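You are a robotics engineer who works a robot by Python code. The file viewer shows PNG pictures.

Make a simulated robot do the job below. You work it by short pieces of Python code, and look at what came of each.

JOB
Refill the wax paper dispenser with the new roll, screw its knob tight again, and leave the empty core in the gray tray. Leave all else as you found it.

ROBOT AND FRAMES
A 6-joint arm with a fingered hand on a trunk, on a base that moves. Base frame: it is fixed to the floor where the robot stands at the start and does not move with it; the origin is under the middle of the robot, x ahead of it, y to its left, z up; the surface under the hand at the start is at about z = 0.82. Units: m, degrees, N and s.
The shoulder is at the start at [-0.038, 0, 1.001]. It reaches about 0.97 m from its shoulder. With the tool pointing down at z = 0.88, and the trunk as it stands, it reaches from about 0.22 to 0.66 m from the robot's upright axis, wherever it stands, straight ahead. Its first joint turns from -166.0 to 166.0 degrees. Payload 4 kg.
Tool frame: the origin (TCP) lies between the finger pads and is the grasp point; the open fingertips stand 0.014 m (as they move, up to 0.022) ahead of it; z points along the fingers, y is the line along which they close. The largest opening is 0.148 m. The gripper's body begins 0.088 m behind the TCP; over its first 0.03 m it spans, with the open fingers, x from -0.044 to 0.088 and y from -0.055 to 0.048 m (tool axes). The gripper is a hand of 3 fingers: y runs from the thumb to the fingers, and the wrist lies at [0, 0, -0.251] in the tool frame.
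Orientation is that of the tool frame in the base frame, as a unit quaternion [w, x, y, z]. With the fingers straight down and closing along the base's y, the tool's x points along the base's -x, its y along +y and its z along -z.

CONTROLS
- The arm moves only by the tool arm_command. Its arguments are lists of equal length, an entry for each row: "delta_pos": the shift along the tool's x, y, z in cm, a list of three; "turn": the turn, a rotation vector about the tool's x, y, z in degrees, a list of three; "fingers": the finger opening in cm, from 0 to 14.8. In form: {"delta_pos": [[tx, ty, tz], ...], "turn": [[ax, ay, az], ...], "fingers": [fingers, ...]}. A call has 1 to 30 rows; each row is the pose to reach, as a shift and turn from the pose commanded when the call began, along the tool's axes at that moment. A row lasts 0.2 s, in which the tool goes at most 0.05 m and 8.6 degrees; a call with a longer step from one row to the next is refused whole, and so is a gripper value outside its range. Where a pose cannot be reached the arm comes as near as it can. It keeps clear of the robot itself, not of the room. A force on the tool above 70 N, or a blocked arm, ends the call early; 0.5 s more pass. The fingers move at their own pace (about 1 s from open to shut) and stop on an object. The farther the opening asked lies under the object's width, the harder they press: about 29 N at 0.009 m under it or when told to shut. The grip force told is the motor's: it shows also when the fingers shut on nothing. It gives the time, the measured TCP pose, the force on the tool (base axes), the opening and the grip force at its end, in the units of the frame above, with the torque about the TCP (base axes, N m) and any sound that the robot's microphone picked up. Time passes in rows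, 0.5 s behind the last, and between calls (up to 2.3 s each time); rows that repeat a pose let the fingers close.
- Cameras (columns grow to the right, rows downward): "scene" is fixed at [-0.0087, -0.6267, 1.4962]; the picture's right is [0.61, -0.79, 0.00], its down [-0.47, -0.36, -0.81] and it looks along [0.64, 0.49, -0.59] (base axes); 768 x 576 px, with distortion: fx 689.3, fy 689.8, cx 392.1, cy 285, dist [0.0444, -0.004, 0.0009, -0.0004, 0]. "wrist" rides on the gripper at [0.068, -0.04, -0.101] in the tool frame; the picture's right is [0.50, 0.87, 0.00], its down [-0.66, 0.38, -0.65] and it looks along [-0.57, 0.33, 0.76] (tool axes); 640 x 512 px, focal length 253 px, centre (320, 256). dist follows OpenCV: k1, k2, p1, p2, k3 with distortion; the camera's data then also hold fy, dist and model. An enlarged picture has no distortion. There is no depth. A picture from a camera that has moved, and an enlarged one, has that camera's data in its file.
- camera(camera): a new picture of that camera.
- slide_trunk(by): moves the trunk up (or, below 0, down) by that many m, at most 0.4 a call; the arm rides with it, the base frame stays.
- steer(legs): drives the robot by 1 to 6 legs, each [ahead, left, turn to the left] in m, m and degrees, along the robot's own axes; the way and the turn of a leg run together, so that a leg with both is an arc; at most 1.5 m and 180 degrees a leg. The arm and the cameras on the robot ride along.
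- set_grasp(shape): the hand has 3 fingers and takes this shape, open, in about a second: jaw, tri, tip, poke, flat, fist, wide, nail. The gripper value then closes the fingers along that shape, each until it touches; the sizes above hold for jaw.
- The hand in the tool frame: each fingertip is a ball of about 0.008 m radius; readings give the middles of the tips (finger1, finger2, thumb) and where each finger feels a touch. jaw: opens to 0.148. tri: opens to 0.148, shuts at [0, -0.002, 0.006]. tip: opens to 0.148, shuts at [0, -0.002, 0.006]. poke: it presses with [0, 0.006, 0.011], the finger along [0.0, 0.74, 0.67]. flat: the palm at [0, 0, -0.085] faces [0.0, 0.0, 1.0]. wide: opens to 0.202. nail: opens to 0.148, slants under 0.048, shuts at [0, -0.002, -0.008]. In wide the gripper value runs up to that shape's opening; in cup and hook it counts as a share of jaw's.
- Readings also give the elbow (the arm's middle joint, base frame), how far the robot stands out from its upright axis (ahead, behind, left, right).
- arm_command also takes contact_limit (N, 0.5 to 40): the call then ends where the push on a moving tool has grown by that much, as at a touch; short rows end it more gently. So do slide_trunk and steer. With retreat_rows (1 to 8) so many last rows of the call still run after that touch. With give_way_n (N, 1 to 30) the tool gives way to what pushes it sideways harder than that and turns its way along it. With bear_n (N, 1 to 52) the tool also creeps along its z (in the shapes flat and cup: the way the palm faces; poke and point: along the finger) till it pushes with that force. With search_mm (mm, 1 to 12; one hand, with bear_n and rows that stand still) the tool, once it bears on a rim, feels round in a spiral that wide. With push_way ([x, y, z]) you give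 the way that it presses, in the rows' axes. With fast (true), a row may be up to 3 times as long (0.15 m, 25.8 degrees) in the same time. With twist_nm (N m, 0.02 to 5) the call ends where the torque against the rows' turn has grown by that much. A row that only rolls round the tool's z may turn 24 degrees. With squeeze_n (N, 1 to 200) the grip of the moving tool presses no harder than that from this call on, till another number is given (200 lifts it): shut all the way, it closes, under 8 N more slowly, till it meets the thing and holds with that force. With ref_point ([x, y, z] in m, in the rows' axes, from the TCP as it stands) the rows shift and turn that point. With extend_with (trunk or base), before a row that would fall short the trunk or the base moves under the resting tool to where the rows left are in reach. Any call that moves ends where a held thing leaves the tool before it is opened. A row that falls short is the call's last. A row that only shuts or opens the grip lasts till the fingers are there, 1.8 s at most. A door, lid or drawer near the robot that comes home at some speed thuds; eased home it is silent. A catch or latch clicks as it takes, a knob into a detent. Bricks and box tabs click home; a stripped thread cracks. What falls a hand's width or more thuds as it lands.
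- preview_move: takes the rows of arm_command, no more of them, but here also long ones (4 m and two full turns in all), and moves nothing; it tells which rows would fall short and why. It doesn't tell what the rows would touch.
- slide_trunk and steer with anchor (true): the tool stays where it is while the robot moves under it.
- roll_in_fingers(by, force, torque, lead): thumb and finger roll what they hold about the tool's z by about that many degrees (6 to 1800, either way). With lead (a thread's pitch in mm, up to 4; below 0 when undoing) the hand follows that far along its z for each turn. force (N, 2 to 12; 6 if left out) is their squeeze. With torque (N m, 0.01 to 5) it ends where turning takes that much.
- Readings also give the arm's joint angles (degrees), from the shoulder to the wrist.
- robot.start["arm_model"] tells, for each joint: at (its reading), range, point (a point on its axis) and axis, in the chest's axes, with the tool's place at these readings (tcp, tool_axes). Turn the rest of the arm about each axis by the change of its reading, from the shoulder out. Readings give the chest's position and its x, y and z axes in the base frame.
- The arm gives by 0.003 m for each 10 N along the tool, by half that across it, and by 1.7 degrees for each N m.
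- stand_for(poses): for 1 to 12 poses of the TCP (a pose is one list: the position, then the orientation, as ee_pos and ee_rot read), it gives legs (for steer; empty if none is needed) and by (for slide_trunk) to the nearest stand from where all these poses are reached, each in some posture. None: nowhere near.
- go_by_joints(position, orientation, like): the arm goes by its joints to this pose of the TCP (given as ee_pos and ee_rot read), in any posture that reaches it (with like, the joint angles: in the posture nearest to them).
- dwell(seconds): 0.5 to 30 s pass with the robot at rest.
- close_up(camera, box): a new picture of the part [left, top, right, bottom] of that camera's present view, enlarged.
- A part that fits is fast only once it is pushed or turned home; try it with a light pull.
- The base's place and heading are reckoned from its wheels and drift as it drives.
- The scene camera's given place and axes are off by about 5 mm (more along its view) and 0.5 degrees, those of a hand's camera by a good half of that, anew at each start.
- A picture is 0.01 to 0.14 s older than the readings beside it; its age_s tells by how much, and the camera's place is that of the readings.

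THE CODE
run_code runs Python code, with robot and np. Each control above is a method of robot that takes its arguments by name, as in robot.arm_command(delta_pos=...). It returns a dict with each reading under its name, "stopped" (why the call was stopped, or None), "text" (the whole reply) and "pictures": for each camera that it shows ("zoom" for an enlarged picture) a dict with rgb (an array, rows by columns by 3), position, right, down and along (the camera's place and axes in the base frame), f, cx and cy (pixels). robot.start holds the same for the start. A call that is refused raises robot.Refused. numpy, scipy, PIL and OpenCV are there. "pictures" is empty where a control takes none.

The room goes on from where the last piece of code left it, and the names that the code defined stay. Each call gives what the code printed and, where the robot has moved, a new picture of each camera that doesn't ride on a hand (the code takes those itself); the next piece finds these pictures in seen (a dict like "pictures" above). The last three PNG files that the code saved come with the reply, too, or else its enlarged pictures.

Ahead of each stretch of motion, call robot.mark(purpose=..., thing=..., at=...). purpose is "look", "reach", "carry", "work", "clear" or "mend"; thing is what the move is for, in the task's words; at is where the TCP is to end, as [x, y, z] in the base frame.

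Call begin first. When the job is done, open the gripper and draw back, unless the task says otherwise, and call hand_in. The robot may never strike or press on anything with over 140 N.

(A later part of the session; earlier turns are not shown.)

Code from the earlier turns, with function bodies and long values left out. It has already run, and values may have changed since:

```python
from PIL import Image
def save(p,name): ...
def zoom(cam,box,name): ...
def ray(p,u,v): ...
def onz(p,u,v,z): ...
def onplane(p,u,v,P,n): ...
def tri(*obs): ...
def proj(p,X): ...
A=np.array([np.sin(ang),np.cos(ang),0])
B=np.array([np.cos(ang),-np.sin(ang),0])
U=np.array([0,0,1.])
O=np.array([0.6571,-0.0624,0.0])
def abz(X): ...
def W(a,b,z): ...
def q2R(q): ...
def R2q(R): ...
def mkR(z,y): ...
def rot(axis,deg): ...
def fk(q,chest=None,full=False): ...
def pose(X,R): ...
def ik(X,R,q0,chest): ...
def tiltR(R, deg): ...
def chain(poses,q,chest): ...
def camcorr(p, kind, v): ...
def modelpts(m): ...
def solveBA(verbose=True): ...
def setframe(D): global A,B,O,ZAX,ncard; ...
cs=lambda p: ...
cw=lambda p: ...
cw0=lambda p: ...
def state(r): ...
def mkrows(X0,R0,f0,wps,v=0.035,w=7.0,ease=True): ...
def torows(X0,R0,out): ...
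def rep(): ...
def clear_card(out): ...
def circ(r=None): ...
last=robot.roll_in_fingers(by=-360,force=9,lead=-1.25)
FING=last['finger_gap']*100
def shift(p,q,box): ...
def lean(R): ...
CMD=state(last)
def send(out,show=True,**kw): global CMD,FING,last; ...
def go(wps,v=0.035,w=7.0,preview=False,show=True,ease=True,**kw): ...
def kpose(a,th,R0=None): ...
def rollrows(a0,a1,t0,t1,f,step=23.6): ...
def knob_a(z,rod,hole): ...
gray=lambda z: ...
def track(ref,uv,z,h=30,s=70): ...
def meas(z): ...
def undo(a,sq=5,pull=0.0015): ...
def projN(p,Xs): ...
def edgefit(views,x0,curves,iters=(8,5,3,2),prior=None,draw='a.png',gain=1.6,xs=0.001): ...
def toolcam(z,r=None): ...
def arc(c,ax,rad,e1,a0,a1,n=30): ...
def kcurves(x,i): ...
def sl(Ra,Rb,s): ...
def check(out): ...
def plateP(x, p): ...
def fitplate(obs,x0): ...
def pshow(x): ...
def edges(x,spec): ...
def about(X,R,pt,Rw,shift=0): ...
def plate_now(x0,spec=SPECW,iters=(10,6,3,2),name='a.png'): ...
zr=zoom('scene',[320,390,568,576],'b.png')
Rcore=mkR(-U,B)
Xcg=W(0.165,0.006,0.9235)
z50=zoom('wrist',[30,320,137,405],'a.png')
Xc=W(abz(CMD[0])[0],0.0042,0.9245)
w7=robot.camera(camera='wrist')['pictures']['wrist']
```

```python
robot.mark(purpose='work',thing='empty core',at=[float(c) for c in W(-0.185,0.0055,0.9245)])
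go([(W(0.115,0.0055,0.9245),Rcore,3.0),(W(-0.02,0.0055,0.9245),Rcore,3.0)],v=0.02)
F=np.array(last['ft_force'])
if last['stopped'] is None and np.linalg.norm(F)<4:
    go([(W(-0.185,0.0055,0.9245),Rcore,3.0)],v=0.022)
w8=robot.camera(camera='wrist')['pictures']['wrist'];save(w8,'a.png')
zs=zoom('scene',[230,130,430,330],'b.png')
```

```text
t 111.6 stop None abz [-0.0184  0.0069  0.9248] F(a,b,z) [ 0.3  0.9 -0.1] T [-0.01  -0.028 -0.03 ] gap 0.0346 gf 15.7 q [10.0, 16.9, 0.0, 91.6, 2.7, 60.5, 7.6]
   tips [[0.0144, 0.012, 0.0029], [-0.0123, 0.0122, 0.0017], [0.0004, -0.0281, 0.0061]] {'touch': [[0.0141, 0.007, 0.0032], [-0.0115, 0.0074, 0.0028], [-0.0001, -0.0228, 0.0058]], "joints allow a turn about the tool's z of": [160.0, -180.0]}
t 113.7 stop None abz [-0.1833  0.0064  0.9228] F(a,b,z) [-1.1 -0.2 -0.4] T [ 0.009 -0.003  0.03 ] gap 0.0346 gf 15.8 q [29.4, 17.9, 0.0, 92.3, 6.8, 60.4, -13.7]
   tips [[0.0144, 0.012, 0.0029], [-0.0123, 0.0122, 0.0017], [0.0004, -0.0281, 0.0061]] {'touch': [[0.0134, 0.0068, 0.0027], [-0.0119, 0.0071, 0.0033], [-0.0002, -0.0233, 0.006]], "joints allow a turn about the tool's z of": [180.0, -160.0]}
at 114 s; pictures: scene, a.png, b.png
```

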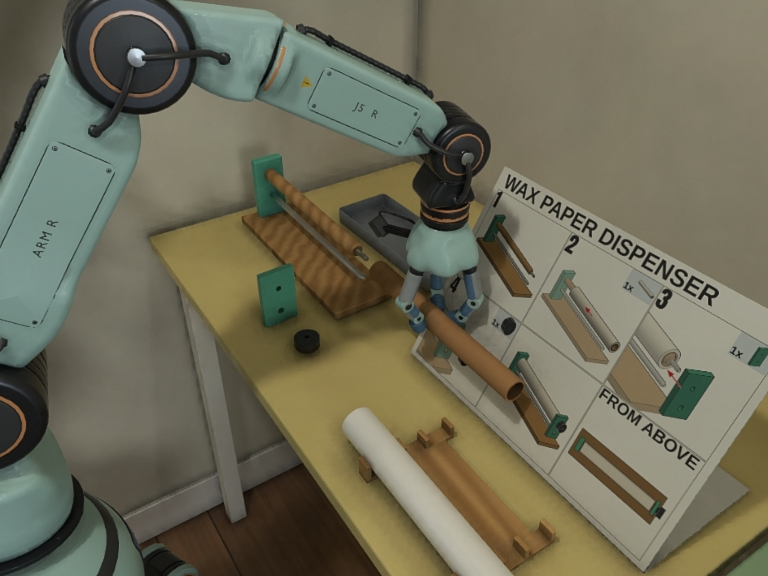

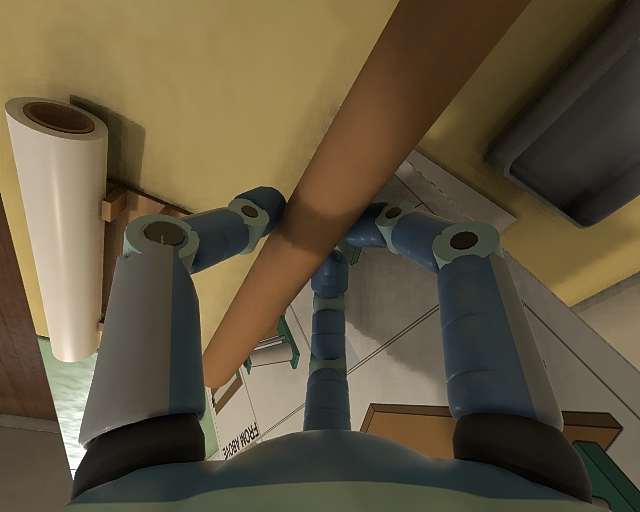

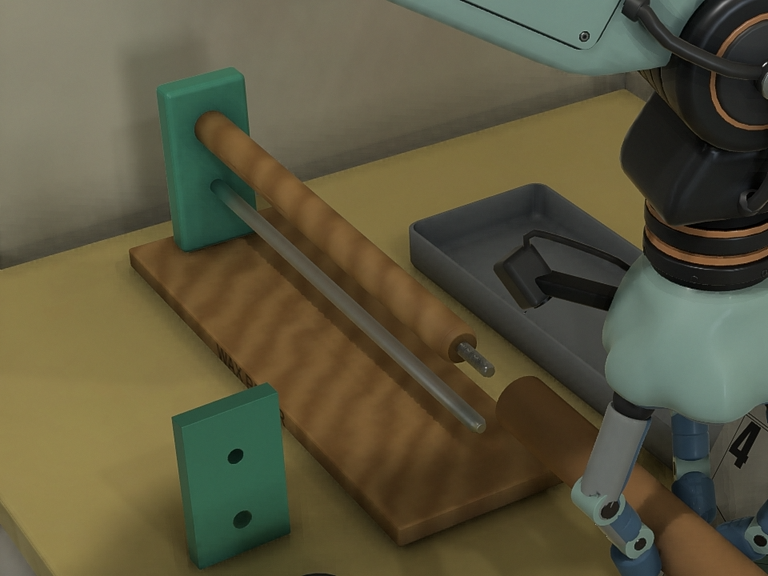

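```python
z60=zoom('wrist',[0,80,160,208],'a.png')
z61=zoom('wrist',[0,70,240,390],'b.png')
z62=zoom('scene',[340,225,436,300],'c.png')
z63=zoom('scene',[440,335,560,425],'d.png')
CORE_REF=dict(last=last,w=w8,s1=z62,s2=z63,s=zs)
Xc,Rc=CMD
Rt=rot(A,-6)@Rcore;print(abz(O+Rt[:,2]))
Xt=W(0.067,0.163,0.86)
wp=[(W(-0.165,0.012,0.966),Rcore,3.0),(W(0.0,0.035,0.968),Rcore,3.0),(W(0.06,0.085,0.955),Rt,3.0),(W(0.067,0.15,0.915),Rt,3.0),(Xt,Rt,3.0)]
out=go(wp,preview=True);check(out)
```

```text
[-0.      0.1045 -0.9945]
14 rows; every row is in reach
fingertips at the last pose, as now bent (base frame): [[0.859, -0.039, 0.858], [0.85, -0.063, 0.859], [0.817, -0.039, 0.851]]
[-0.178  0.008  0.947] [ 29.  16.  90.   6.  64. -12.] 0.0 f 3.0 cam [-0.106 -0.034  1.057] 0.145 body 0.109 wrist 0.179
[-0.162  0.013  0.966] [ 27.  16.  88.   6.  67. -10.] 0.0 f 3.0 cam [-0.09  -0.029  1.076] 0.151 body 0.114 wrist 0.185
[-0.136  0.017  0.967] [24. 16. 87.  5. 67. -6.] 0.0 f 3.0 cam [-0.064 -0.025  1.077] 0.148 body 0.112 wrist 0.182
[-0.102  0.02   0.967] [20. 16. 87.  4. 67. -2.] 0.0 f 3.0 cam [-0.03  -0.022  1.077] 0.145 body 0.109 wrist 0.179
[-0.065  0.024  0.968] [16. 16. 85.  3. 68.  2.] 0.0 f 3.0 cam [ 0.007 -0.018  1.078] 0.142 body 0.106 wrist 0.176
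[-0.029  0.029  0.968] [11. 18. 83.  2. 68.  7.] 0.0 f 3.0 cam [ 0.043 -0.013  1.078] 0.138 body 0.102 wrist 0.172
[0.002 0.036 0.968] [ 8. 19. 80.  2. 70. 10.] 0.0 f 3.0 cam [ 0.074 -0.007  1.078] 0.132 body 0.096 wrist 0.167
[0.032 0.052 0.965] [ 5. 21. 77.  0. 68. 14.] 0.0 f 3.0 cam [0.104 0.005 1.073] 0.12 body 0.084 wrist 0.16
[0.056 0.076 0.958] [ 3. 25. 72. -1. 67. 17.] 0.0 f 3.0 cam [0.128 0.024 1.064] 0.098 body 0.064 wrist 0.145
[0.063 0.103 0.948] [ 3. 30. 65. -1. 68. 17.] 0.0 f 3.0 cam [0.135 0.05  1.053] 0.071 body 0.037 wrist 0.119
[0.066 0.135 0.93 ] [ 3. 37. 56. -1. 71. 16.] 0.0 f 3.0 cam [0.138 0.082 1.035] 0.034 body 0.0 wrist 0.083
[0.067 0.153 0.908] [ 4. 41. 51. -1. 71. 16.] 0.0 f 3.0 cam [0.139 0.1   1.013] 0.007 body -0.027 wrist 0.056
[0.067 0.162 0.877] [ 4. 44. 50. -1. 69. 16.] 0.0 f 3.0 cam [0.139 0.109 0.982] -0.016 body -0.05 wrist 0.033
[0.067 0.163 0.86 ] [ 4. 45. 51. -1. 67. 16.] 0.0 f 3.0 cam [0.139 0.11  0.965] -0.025 body -0.059 wrist 0.024
at 114 s; pictures: scene, b.png, c.png, d.png
```

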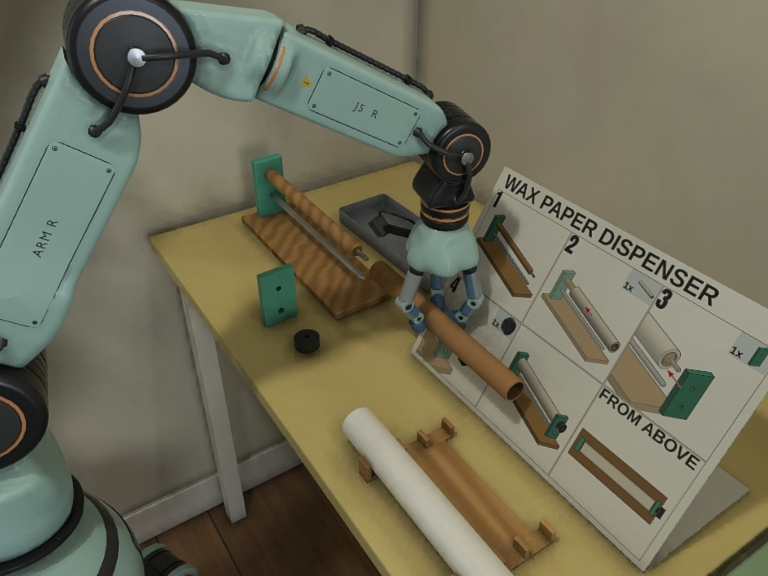

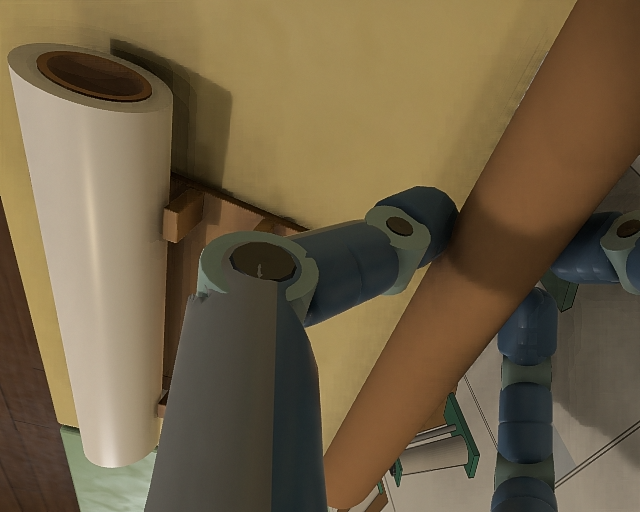

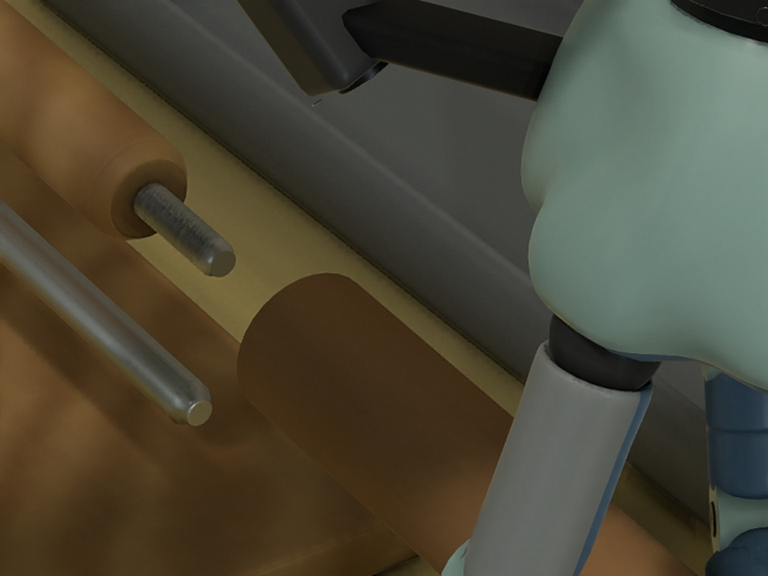

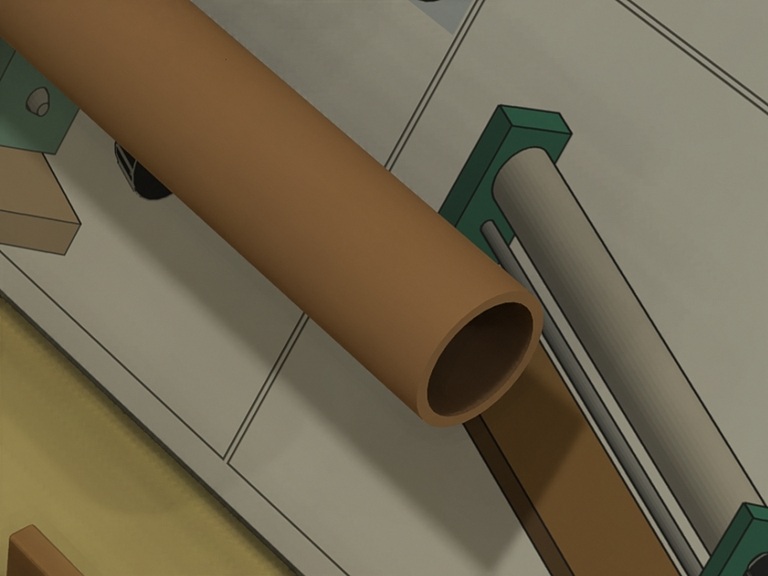

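View /workdir/runs/start0/a.png

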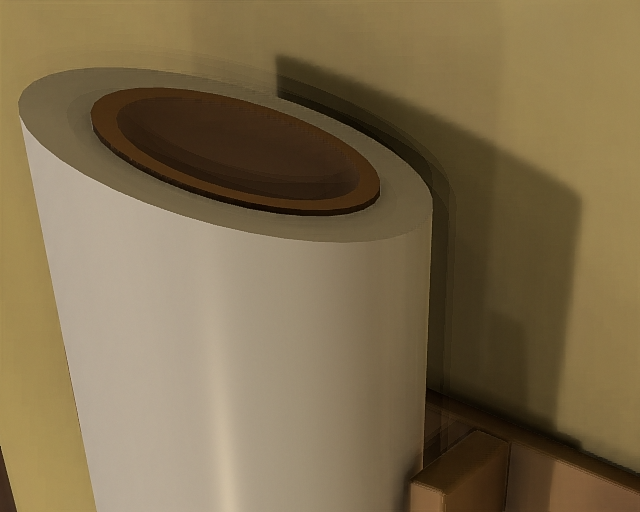

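```python
Rt=rot(A,-2)@Rcore
Xt=W(0.067,0.168,0.853)
robot.mark(purpose='carry',thing='empty core',at=[float(c) for c in Xt-0.011*U])
wp=[(W(-0.178,0.009,0.958),Rcore,3.0),(W(-0.13,0.016,0.968),Rcore,3.0),(W(0.0,0.033,0.968),Rcore,3.0),(W(0.06,0.085,0.953),Rt,3.0),(W(0.067,0.155,0.905),Rt,3.0),(Xt,Rt,3.0)]
go(wp)
w9=robot.camera(camera='wrist')['pictures']['wrist'];save(w9,'a.png')
zs=zoom('scene',[325,170,505,310],'b.png')
```

```text
t 117.0 stop None abz [0.0681 0.1679 0.8548] F(a,b,z) [-0.6  0.4  0. ] T [-0.013 -0.006  0.01 ] gap 0.0352 gf 15.7 q [4.3, 51.7, 0.0, 38.6, 0.5, 76.5, 14.4]
   tips [[0.0144, 0.012, 0.0029], [-0.0123, 0.0122, 0.0017], [0.0004, -0.0281, 0.0061]] {'touch': [[0.0137, 0.0066, 0.003], [-0.0114, 0.0066, 0.003], [0.0001, -0.023, 0.0062]], "joints allow a turn about the tool's z of": [150.0, -180.0]}
at 117 s; pictures: scene, a.png, b.png
```

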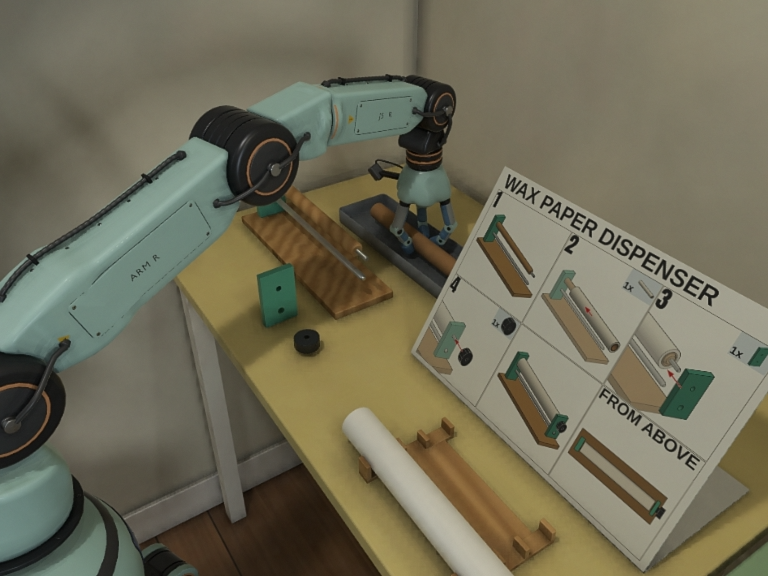

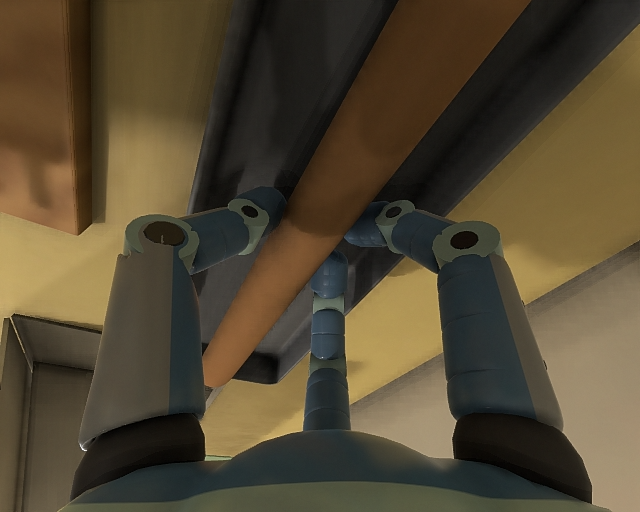

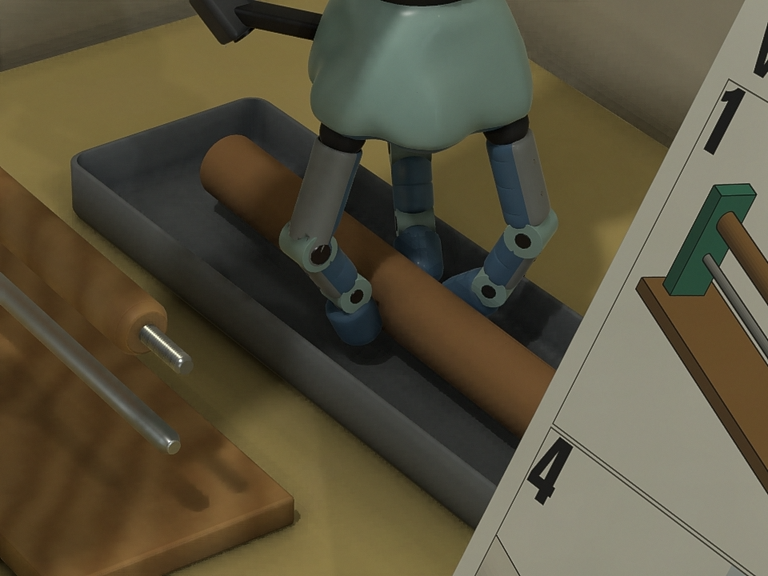

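```python
go([(Xt-0.016*U,Rt,3.0)],v=0.004,contact_limit=2,ease=False)
def sil(cam,P0,P1,rad,s0,s1,side,n=30):
    ax=(P1-P0)/np.linalg.norm(P1-P0);v=cam['position']-P0;v=v-ax*(v@ax);d=np.linalg.norm(v);e1=v/d;e2=np.cross(ax,e1)
    off=rad*(rad/d*e1+side*np.sqrt(1-(rad/d)**2)*e2)
    return P0+off+np.outer(np.linspace(s0,s1,n),P1-P0)
def rim(cam,Pc,ax,rad,a0,a1,n=30): return arc(Pc,ax,rad,cam['position']-Pc,a0,a1,n)
Xf,e=tri((cw(z60),236,146),(cw(z50),308,245));print(abz(Xf),e)
views=[cw(z60),cw(z61),cs(zr),cw(z50)]
def rollcurves(x,i):
    P0,P1,rad=W(*x[:3]),W(*x[3:6]),x[6];c=views[i];ax=(P0-P1)/np.linalg.norm(P0-P1)
    if i==0: return [rim(c,P0,ax,rad,0,355,50),sil(c,P0,P1,rad,0.01,0.2,1),sil(c,P0,P1,rad,0.01,0.2,-1)]
    if i==1: return [sil(c,P0,P1,rad,0.05,0.95,1),sil(c,P0,P1,rad,0.05,0.95,-1),rim(c,P1,ax,rad,-70,70,16)]
    if i==2: return [sil(c,P0,P1,rad,0.02,0.8,1),sil(c,P0,P1,rad,0.02,0.8,-1),rim(c,P0,ax,rad,-80,80,20)]
    if i==3: return [rim(c,P0,ax,rad,-20,200,20)][:0]+[rim(c,P0,ax,rad,-40,40,12)]
x0=np.r_[abz(Xf),abz(Xf)+[-0.302,0,0],0.0215]
xr,e=edgefit(views[:3],x0,rollcurves,iters=(16,10,6,3,2),gain=1.0);print(xr,e)
```

```text
t 118.4 stop stopped in row 4: the force on the tool changed by as much as was asked; the commanded pose now lies on the row's line, as far along as the tool got abz [0.0679 0.1694 0.8426] F(a,b,z) [0.1 0.2 1.5] T [0.013 0.006 0.02 ] gap 0.0352 gf 15.5 q [4.3, 52.5, 0.0, 39.0, 0.5, 75.3, 14.4]
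   tips [[0.0144, 0.012, 0.0029], [-0.0123, 0.0122, 0.0017], [0.0004, -0.0281, 0.0061]] {'touch': [[0.0139, 0.0073, 0.0026], [-0.0124, 0.0072, 0.0028], [0.0002, -0.0242, 0.0058]], "joints allow a turn about the tool's z of": [150.0, -180.0], 'stopped in row 4': "the force on the tool changed by as much as was asked; the commanded pose now lies on the row's line, as far along as the tool got"}
[-0.23   -0.1538  0.8465] [0.1, 0.1]
[-0.2287 -0.1505  0.8496 -0.5212 -0.1514  0.8494  0.0216] 0.4935152021972361
at 118 s; pictures: scene
```

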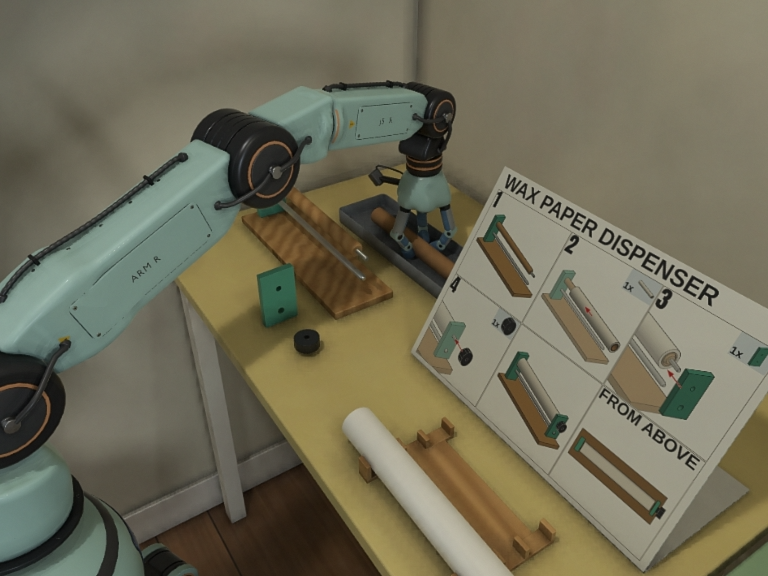

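View /workdir/runs/start0/a.png

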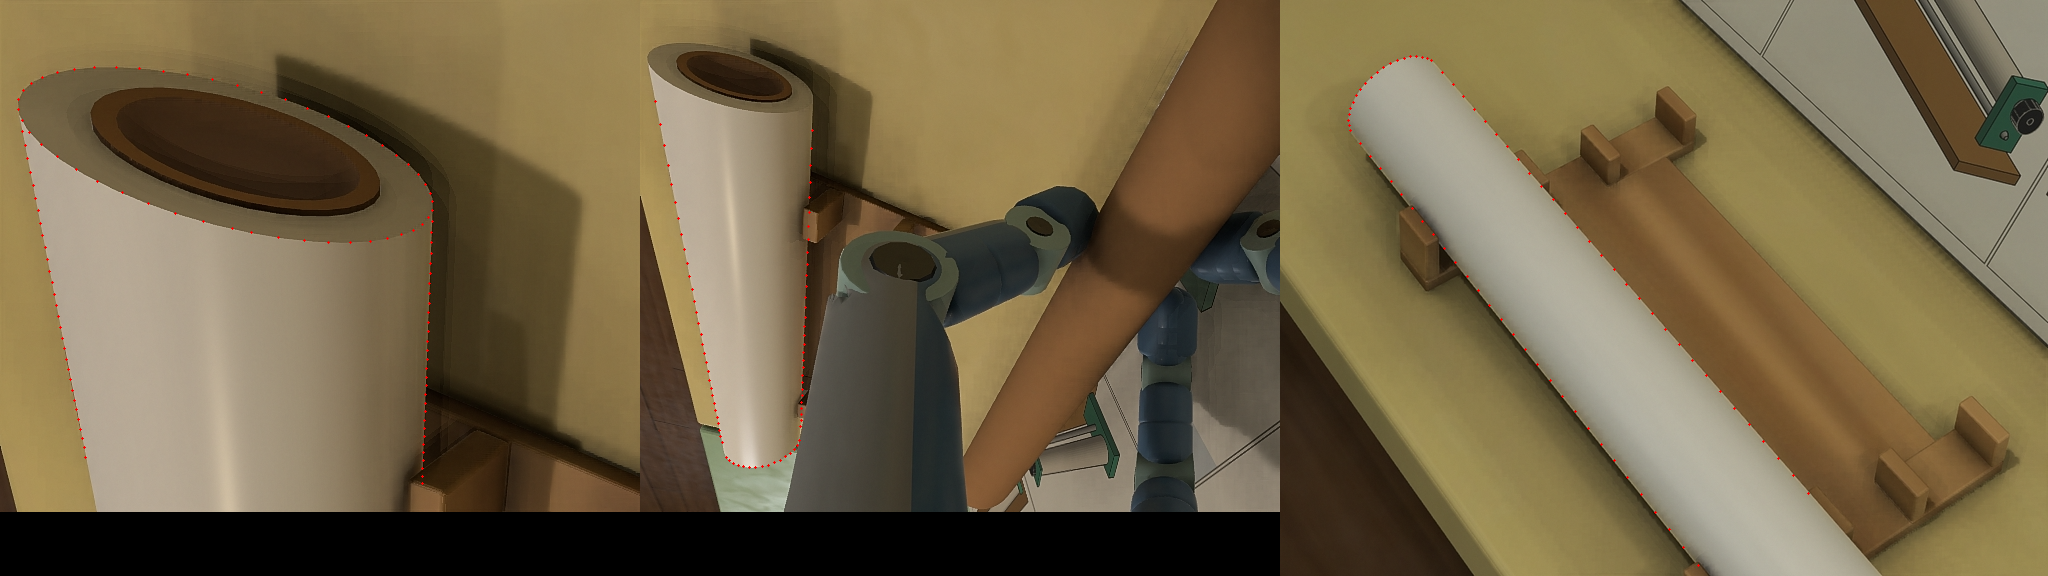

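```python
Xc,Rc=CMD
robot.mark(purpose='clear',thing='empty core',at=[float(c) for c in Xc+0.04*U])
send([(Xc+0.0003*U,Rc,4.4),(Xc+0.0006*U,Rc,5.8),(Xc+0.012*U,Rc,6.2),(Xc+0.04*U,Rc,6.2)],show=True)
Xrg=W(-0.377,-0.151+0.0098,0.8525)
Rr=rot(U,-0.15)@Rcore
wp=[(W(0.055,0.10,0.962),Rcore,6.4),(W(-0.02,-0.005,0.972),Rcore,7),(W(-0.25,-0.115,0.95),Rr,8.4),(Xrg+0.065*U+0.01*A,Rr,9),(Xrg+0.04*U,Rr,9)]
robot.mark(purpose='reach',thing='new wax paper roll',at=[float(c) for c in Xrg])
out=mkrows(CMD[0],CMD[1],FING,wp,v=0.04);check(out)
send(out)
w10=robot.camera(camera='wrist')['pictures']['wrist'];save(w10,'a.png')
zs=zoom('scene',[325,170,505,310],'b.png')
```

```text
t 120.6 stop None abz [0.068  0.1681 0.8814] F(a,b,z) [-0.9 -0.8  0.9] T [-0.013 -0.006 -0.02 ] gap 0.0619 gf 0.0 q [4.3, 50.8, 0.0, 35.9, 0.4, 80.0, 14.4]
   tips [[0.0347, 0.0189, 0.0058], [-0.0343, 0.0206, 0.0067], [-0.0002, -0.0388, 0.0054]] {"joints allow a turn about the tool's z of": [150.0, -180.0]}
[0.067 0.156 0.906] [ 4. 47. 39.  1. 81. 15.] 0.0 f 6.2 cam [0.139 0.111 1.015] -0.001 body -0.037 wrist 0.036
[0.063 0.132 0.94 ] [ 4. 41. 46.  1. 81. 15.] 0.0 f 6.3 cam [0.135 0.088 1.049] 0.036 body -0.0 wrist 0.072
[0.057 0.106 0.96 ] [ 4. 35. 54.  1. 80. 15.] 0.0 f 6.4 cam [0.129 0.064 1.07 ] 0.067 body 0.031 wrist 0.102
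[0.045 0.076 0.966] [ 5. 28. 65.  1. 76. 14.] 0.0 f 6.5 cam [0.117 0.034 1.076] 0.095 body 0.059 wrist 0.129
[0.024 0.043 0.97 ] [ 6. 21. 76.  1. 71. 13.] 0.0 f 6.7 cam [0.096 0.001 1.08 ] 0.126 body 0.09 wrist 0.16
[-0.003  0.012  0.972] [ 8. 16. 85.  2. 68. 10.] 0.0 f 6.9 cam [ 0.069 -0.03   1.082] 0.155 body 0.118 wrist 0.189
[-0.029 -0.013  0.972] [11. 11. 92.  2. 65.  7.] 0.0 f 7.1 cam [ 0.043 -0.055  1.082] 0.176 body 0.139 wrist 0.21
[-0.059 -0.033  0.971] [14.  8. 98.  3. 64.  4.] 0.0 f 7.3 cam [ 0.013 -0.075  1.081] 0.193 body 0.156 wrist 0.227
[-0.091 -0.052  0.969] [ 19.   5. 102.   4.  62.  -1.] 0.0 f 7.5 cam [-0.019 -0.094  1.079] 0.208 body 0.172 wrist 0.242
[-0.126 -0.069  0.966] [ 23.   3. 106.   5.  60.  -7.] 0.0 f 7.7 cam [-0.054 -0.111  1.076] 0.221 body 0.185 wrist 0.255
[-0.162 -0.085  0.962] [ 29.   2. 109.   6.  59. -13.] 0.0 f 7.9 cam [-0.09  -0.127  1.072] 0.233 body 0.197 wrist 0.267
[-0.199 -0.098  0.957] [ 34.   2. 111.   7.  58. -19.] 0.0 f 8.1 cam [-0.126 -0.14   1.067] 0.242 body 0.206 wrist 0.276
[-0.235 -0.11   0.952] [ 40.   3. 112.   9.  57. -25.] 0.0 f 8.3 cam [-0.162 -0.152  1.062] 0.25 body 0.214 wrist 0.284
[-0.271 -0.121  0.947] [ 45.   4. 112.  10.  57. -31.] 0.0 f 8.5 cam [-0.199 -0.163  1.057] 0.257 body 0.221 wrist 0.291
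[-0.312 -0.131  0.94 ] [ 51.   6. 111.  11.  56. -37.] 0.0 f 8.7 cam [-0.24  -0.173  1.05 ] 0.262 body 0.226 wrist 0.296
[-0.348 -0.139  0.929] [ 56.   9. 109.  11.  55. -42.] 0.0 f 8.9 cam [-0.276 -0.181  1.039] 0.264 body 0.227 wrist 0.298
[-0.371 -0.141  0.91 ] [ 58.  13. 109.  12.  53. -45.] 0.0 f 9.0 cam [-0.299 -0.183  1.02 ] 0.256 body 0.22 wrist 0.29
[-0.377 -0.141  0.893] [ 58.  15. 109.  12.  51. -46.] 0.0 f 9.0 cam [-0.305 -0.183  1.003] 0.247 body 0.211 wrist 0.281
t 124.7 stop None abz [-0.3763 -0.1426  0.8896] F(a,b,z) [ 0.1 -0.   0. ] T [-0.025  0.019 -0.03 ] gap 0.0891 gf 0.1 q [58.2, 14.8, 0.0, 109.5, 12.7, 50.6, -46.6]
   tips [[0.0454, 0.0263, 0.0061], [-0.0461, 0.0262, 0.006], [-0.0002, -0.0539, 0.0061]] {"joints allow a turn about the tool's z of": [220.0, -120.0]}
at 125 s; pictures: scene, a.png, b.png
```

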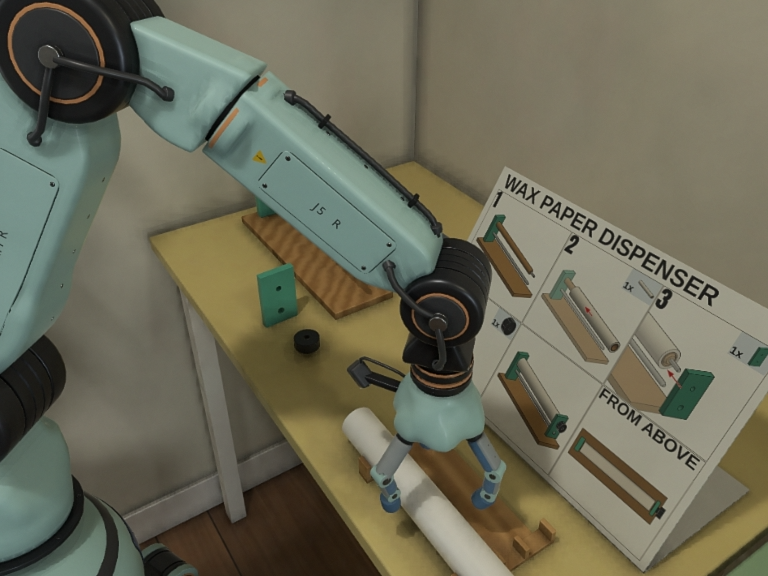

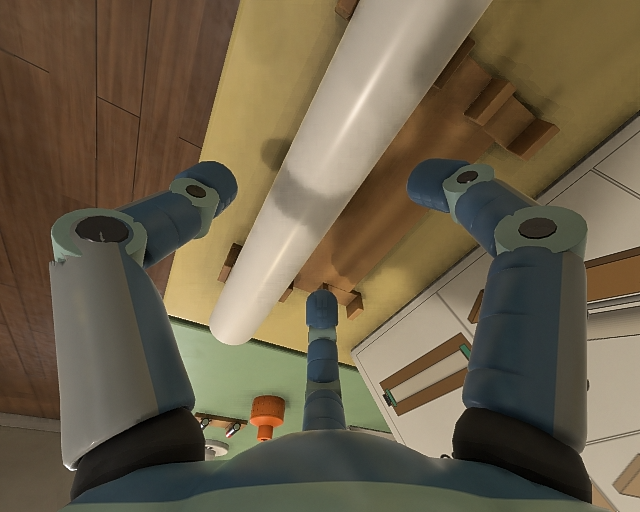

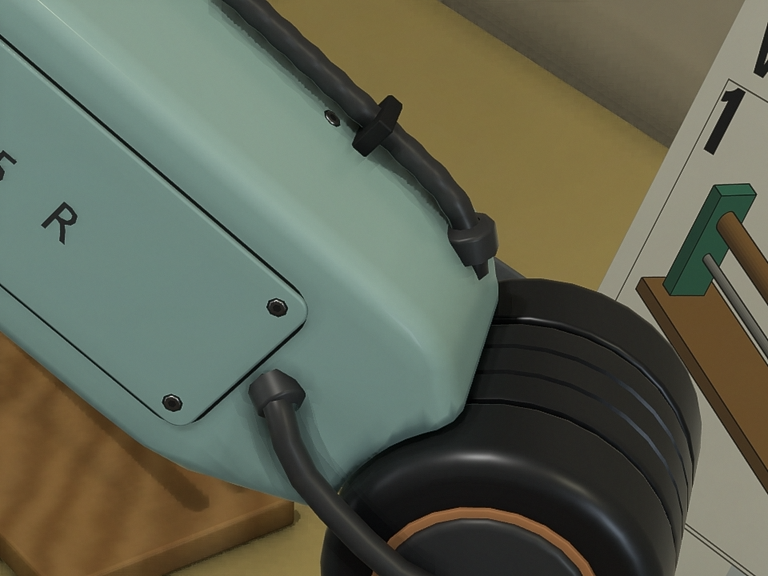

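```python
z70=zoom('wrist',[170,200,370,360],'a.png')
views=[cw(z60),cw(z61),cs(zr),cw(z70),cw(w10)]
def rollcurves2(x,i):
    if i<3: return rollcurves(x,i)
    P0,P1,rad=W(*x[:3]),W(*x[3:6]),x[6];c=views[i];ax=(P0-P1)/np.linalg.norm(P0-P1)
    if i==3: return [sil(c,P0,P1,rad,0.55,0.98,1,15),sil(c,P0,P1,rad,0.55,0.98,-1,15),rim(c,P1,ax,rad,-70,70,25)]
    return [sil(c,P0,P1,rad,0.22,0.6,1,15),sil(c,P0,P1,rad,0.22,0.6,-1,15)]
xr,e=edgefit(views,xr,rollcurves2,iters=(12,8,4,2),gain=1.0,draw='b.png');print(xr,e)
im=Image.open('b.png');im.crop((2048,0,im.size[0],512)).save('b.png')
```

```text
[-0.2287 -0.1504  0.8497 -0.5296 -0.154   0.8464  0.0216] 0.5286315338800378
at 125 s; pictures: a.png, b.png
```

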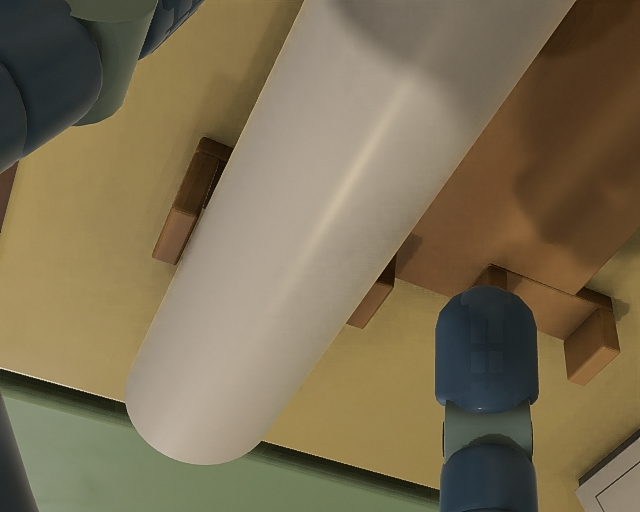

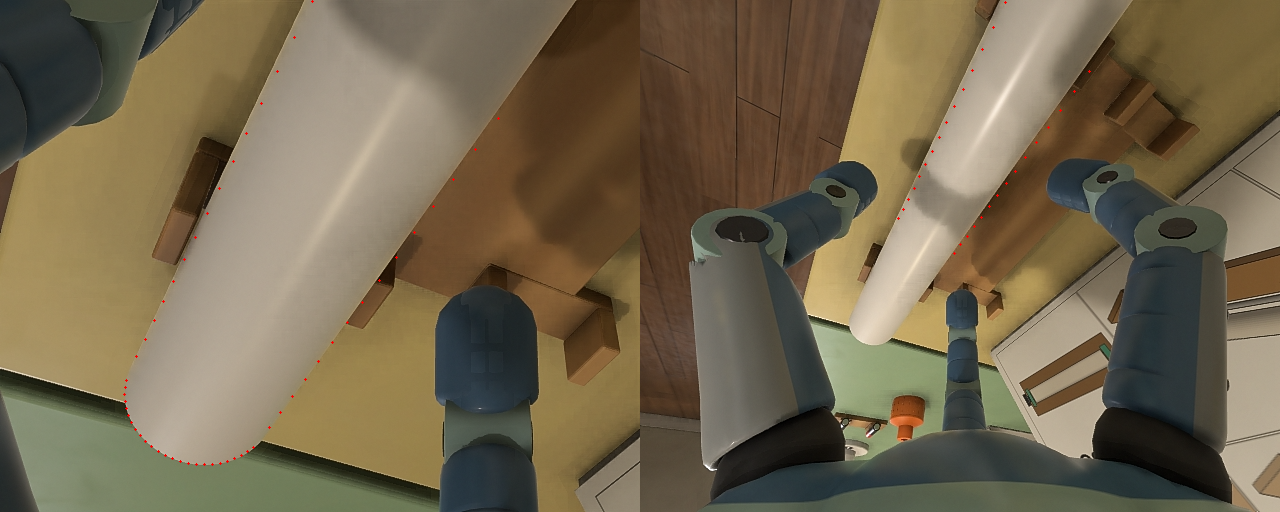

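```python
def rc3(x,i):
    return rollcurves2(np.array([-0.2287,x[0],0.848,x[2],x[1],0.848,0.0216]),i+3)
xx,e=edgefit(views[3:],[-0.153,-0.154,-0.5296],rc3,iters=(12,8,4,2),gain=1.0,draw='x.png');print(xx,e)
yaw=np.degrees(np.arctan2(xx[0]-xx[1],0.3));print('yaw',yaw)
Rr=rot(U,-yaw)@Rcore
Xrg=W(-0.379,(xx[0]+xx[1])/2+0.009,0.852)
robot.mark(purpose='reach',thing='new wax paper roll',at=[float(c) for c in Xrg])
send([(Xrg+0.022*U,Rr,9),(Xrg+0.006*U,Rr,8.6),(Xrg,Rr,7.6),(Xrg,Rr,4.7),(Xrg,Rr,4.7)])
print(last['text'])
w11=robot.camera(camera='wrist')['pictures']['wrist'];save(w11,'a.png')
```

```text
[-0.1534 -0.1542 -0.5269] 0.02758524737352389
yaw 0.15571185778181373
t 127.1 stop None abz [-0.3792 -0.1446  0.8514] F(a,b,z) [-1.1  6.9  1.7] T [ 0.031 -0.032 -0.01 ] gap 0.0446 gf 5.6 q [57.7, 18.2, 0.0, 111.7, 13.8, 44.8, -47.8]
   tips [[0.0105, 0.0193, 0.0012], [-0.0078, 0.0185, 0.0005], [-0.0003, -0.0353, 0.0063]] {'mean force': [7.52, -3.09, 0.78], 'touch': [[0.0108, 0.0136, 0.0023], [-0.0081, 0.0139, 0.0014], [0.0008, -0.0291, 0.0049]], "joints allow a turn about the tool's z of": [220.0, -120.0]}
t: 127.1
ee_pos: [0.4071, -0.3727, 0.8514]
ee_rot: [0.0, 0.815, 0.58, 0.001]
ft_force: [6.2, -3.3, 1.7]
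mean force: [7.52, -3.09, 0.78]
wrist_torque: [-0.02, 0.04, -0.01]
finger_gap: 0.0446
grasp_force: 5.6
shape: tip
fingertips: [[0.0105, 0.0193, 0.0012], [-0.0078, 0.0185, 0.0005], [-0.0003, -0.0353, 0.0063]]
touch: [[0.0108, 0.0136, 0.0023], [-0.0081, 0.0139, 0.0014], [0.0008, -0.0291, 0.0049]]
joint angles: [57.7, 18.2, 0.0, 111.7, 13.8, 44.8, -47.8]
elbow: [0.2937, -0.1305, 1.3236]
joints allow a turn about the tool's z of: [220.0, -120.0]
trunk travel left (down, up): [-0.15, 0.167]
robot x, y, heading: [0.1801, 0.0035, 0.0]
stands out: [0.284, 0.315, 0.34, 0.436]
chest position: [0.115, -0.0, 1.0061]
chest axes: [[0.9805, 0.0025, -0.1966], [-0.0025, 1.0, 0.0002], [0.1966, 0.0003, 0.9805]]
at 127 s; pictures: scene, x.png, a.png
```

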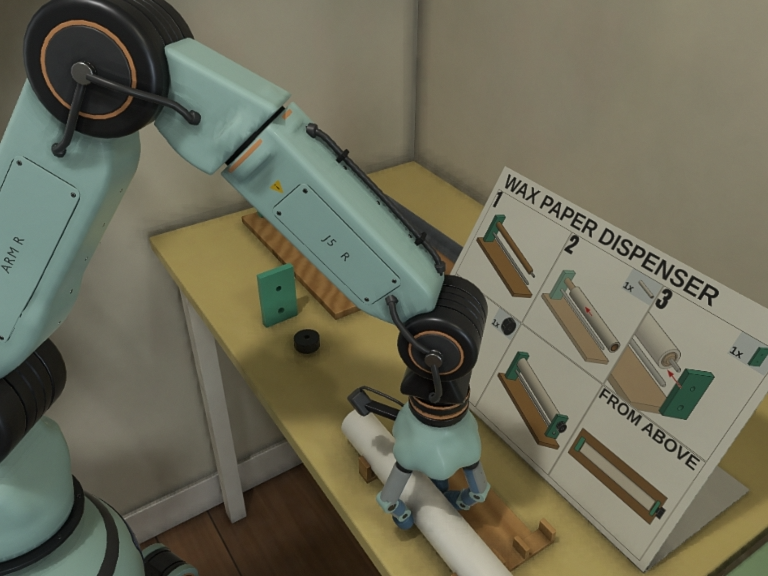

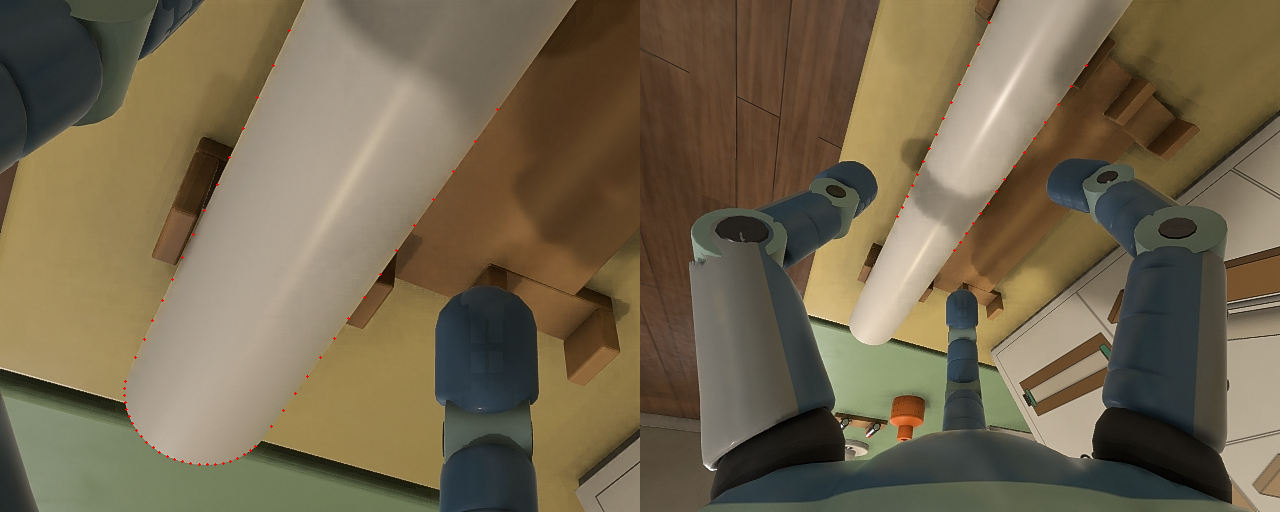

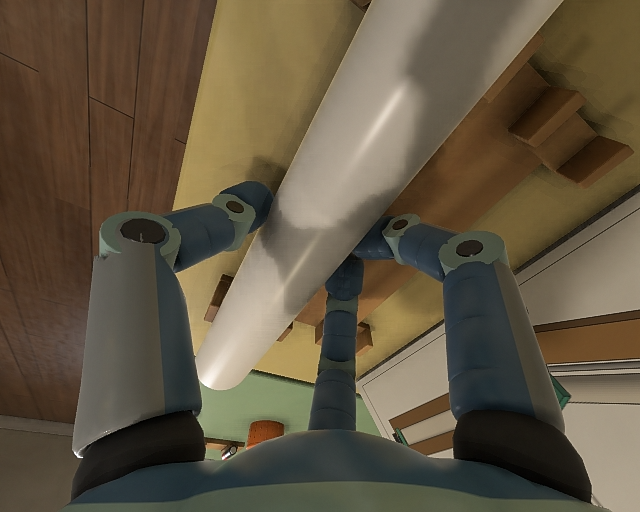

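```python
robot.mark(purpose='carry',thing='new wax paper roll',at=[float(c) for c in W(-0.18,0.009,0.924)])
send([(Xrg+0.003*B+0.002*U,Rr,4.7),(Xrg+0.004*B+0.010*U,Rr,4.7),(Xrg+0.004*B+0.024*U,Rr,4.7),(Xrg+0.005*B+0.04*U,Rr,4.7)])
w12=robot.camera(camera='wrist')['pictures']['wrist'];save(w12,'a.png')
zs=zoom('scene',[320,350,600,576],'b.png')
```

```text
t 128.4 stop None abz [-0.3778 -0.14    0.8905] F(a,b,z) [ 0.2 -0.2 -3. ] T [-0.003 -0.009  0.   ] gap 0.0477 gf 4.8 q [58.1, 15.1, 0.0, 108.9, 12.6, 50.8, -46.4]
   tips [[0.0181, 0.0167, 0.0032], [-0.0149, 0.0167, 0.0035], [0.0001, -0.0381, 0.0061]] {'touch': [[0.017, 0.0098, 0.0027], [-0.0147, 0.0108, 0.0023], [0.0002, -0.032, 0.006]], "joints allow a turn about the tool's z of": [220.0, -120.0]}
at 128 s; pictures: scene, a.png, b.png
```

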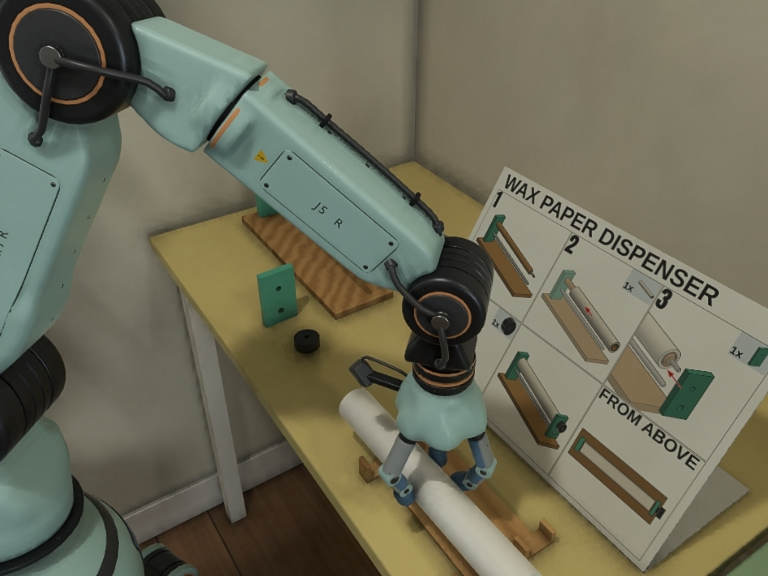

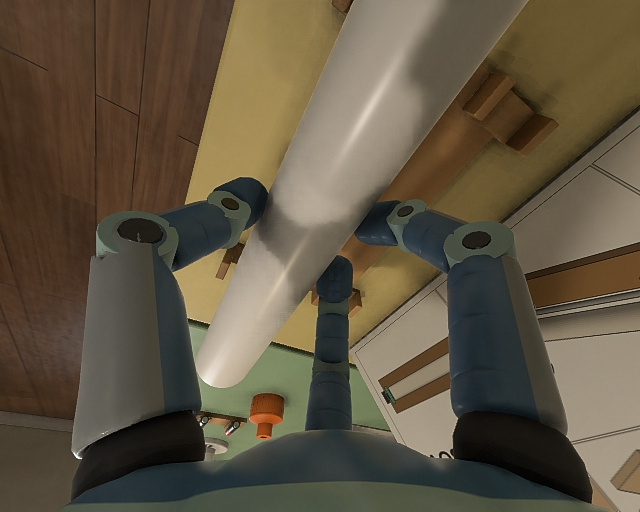

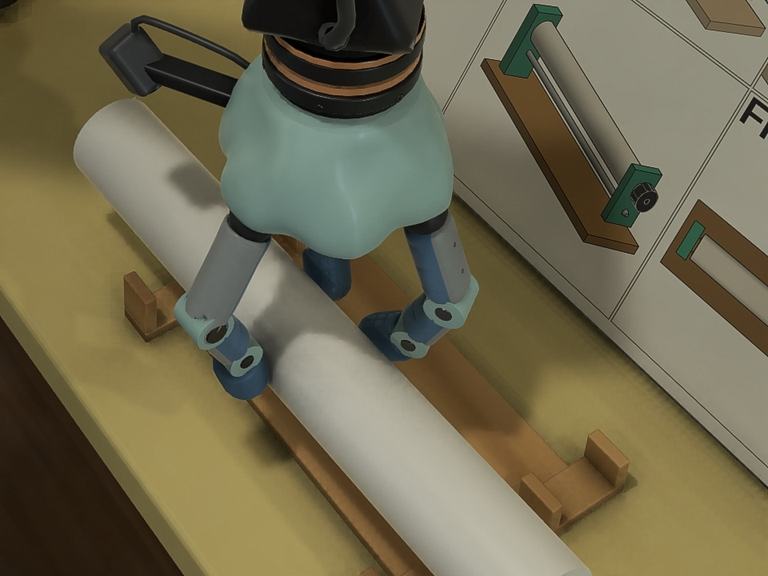

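```python
Xc,Rc=CMD
send([(Xc+0.002*U,Rc,4.3),(Xc+0.005*U,Rc,4.3)])
def rollfit_tool(x0,name='a.png',L=0.30,rad=0.0216):
    w=robot.camera(camera='wrist')['pictures']['wrist'];zz=zoom('wrist',[150,250,350,410],name)
    vs=[toolcam(w),toolcam(zz)]
    def cur(x,i):
        P0=np.array([x[4]+L,x[0],x[1]]);P1=np.array([x[4],x[2],x[3]]);c=vs[i];ax=(P0-P1)/np.linalg.norm(P0-P1)
        if i==0: return [sil(c,P0,P1,rad,0.27,0.42,1,25),sil(c,P0,P1,rad,0.27,0.42,-1,25)]
        return [sil(c,P0,P1,rad,0.62,0.97,1,20),sil(c,P0,P1,rad,0.62,0.97,-1,20),rim(c,P1,ax,rad,-60,60,20)]
    x,e=edgefit(vs,x0,cur,iters=(12,8,4,2),gain=1.0,draw=name);print('front y,z',x[:2],'rear y,z',x[2:4],'rear x',x[4],e);return x,vs
xt,_=rollfit_tool([-0.0107,0.004,-0.0107,0.004,-0.149])
```

```text
t 129.3 stop None abz [-0.3775 -0.1407  0.8955] F(a,b,z) [ 0.2 -0.6 -2. ] T [-0.063  0.    -0.03 ] gap 0.0472 gf 14.1 q [58.3, 14.6, 0.0, 108.7, 12.5, 51.5, -46.4]
   tips [[0.0176, 0.0147, 0.0041], [-0.0163, 0.0148, 0.0029], [0.0005, -0.0382, 0.007]] {'touch': [[0.0176, 0.0107, 0.0041], [-0.0159, 0.0092, 0.0044], [0.0001, -0.0336, 0.0053]], "joints allow a turn about the tool's z of": [220.0, -120.0]}
front y,z [-0.0187 -0.0038] rear y,z [-0.0045  0.0273] rear x -0.2093903175840317 0.4096499510057156
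at 129 s; pictures: scene, a.png
```

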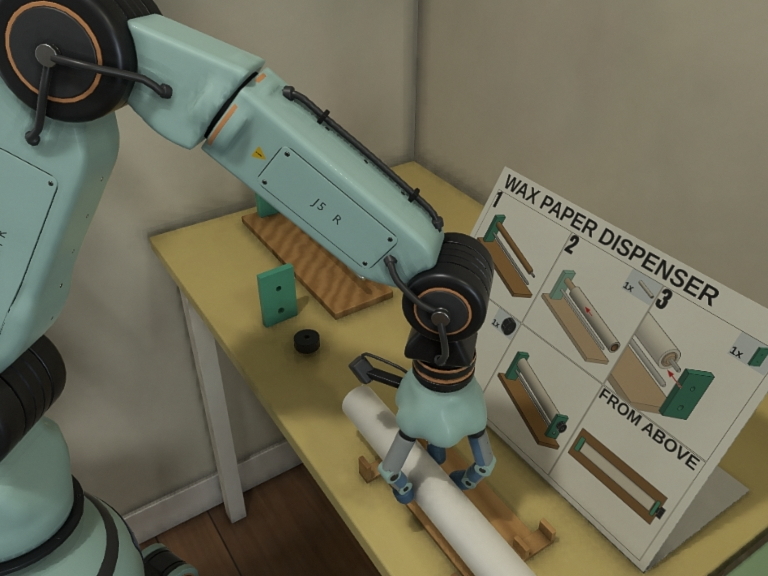

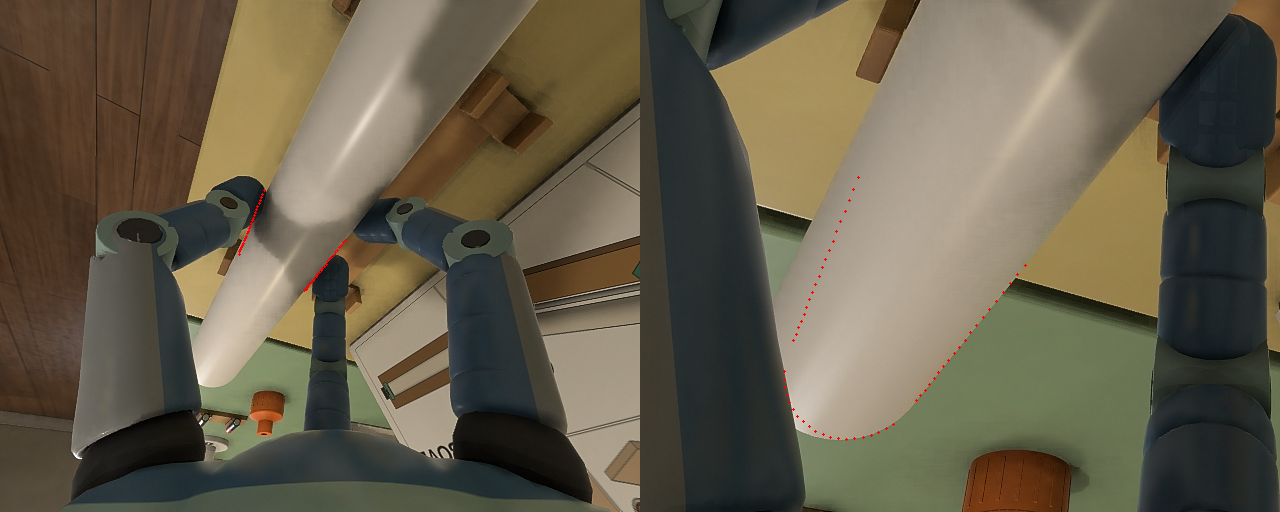

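```python
def rollfit_tool(x0,name='a.png',L=0.30,rad=0.0216,xr=-0.149):
    za=zoom('wrist',[250,0,550,240],name);zz=zoom('wrist',[150,230,370,406],name)
    vs=[toolcam(za),toolcam(zz)]
    def cur(x,i):
        P0=np.array([xr+L,x[0],x[1]]);P1=np.array([xr,x[2],x[3]]);c=vs[i];ax=(P0-P1)/np.linalg.norm(P0-P1)
        if i==0: return [sil(c,P0,P1,rad,0.18,0.38,1,25),sil(c,P0,P1,rad,0.18,0.38,-1,25)]
        return [sil(c,P0,P1,rad,0.62,0.82,1,20),sil(c,P0,P1,rad,0.62,0.82,-1,20),rim(c,P1,ax,rad,-30,30,12)]
    x,e=edgefit(vs,x0,cur,iters=(14,8,4,2),gain=1.0,draw=name);print('front y,z',x[:2],'rear y,z',x[2:4],e);return x,vs
xt,vs=rollfit_tool([-0.012,0.004,-0.012,0.004])
```

```text
front y,z [-0.0111  0.0103] rear y,z [-0.0162  0.0033] 0.030461416635445816
at 129 s; pictures: a.png
```

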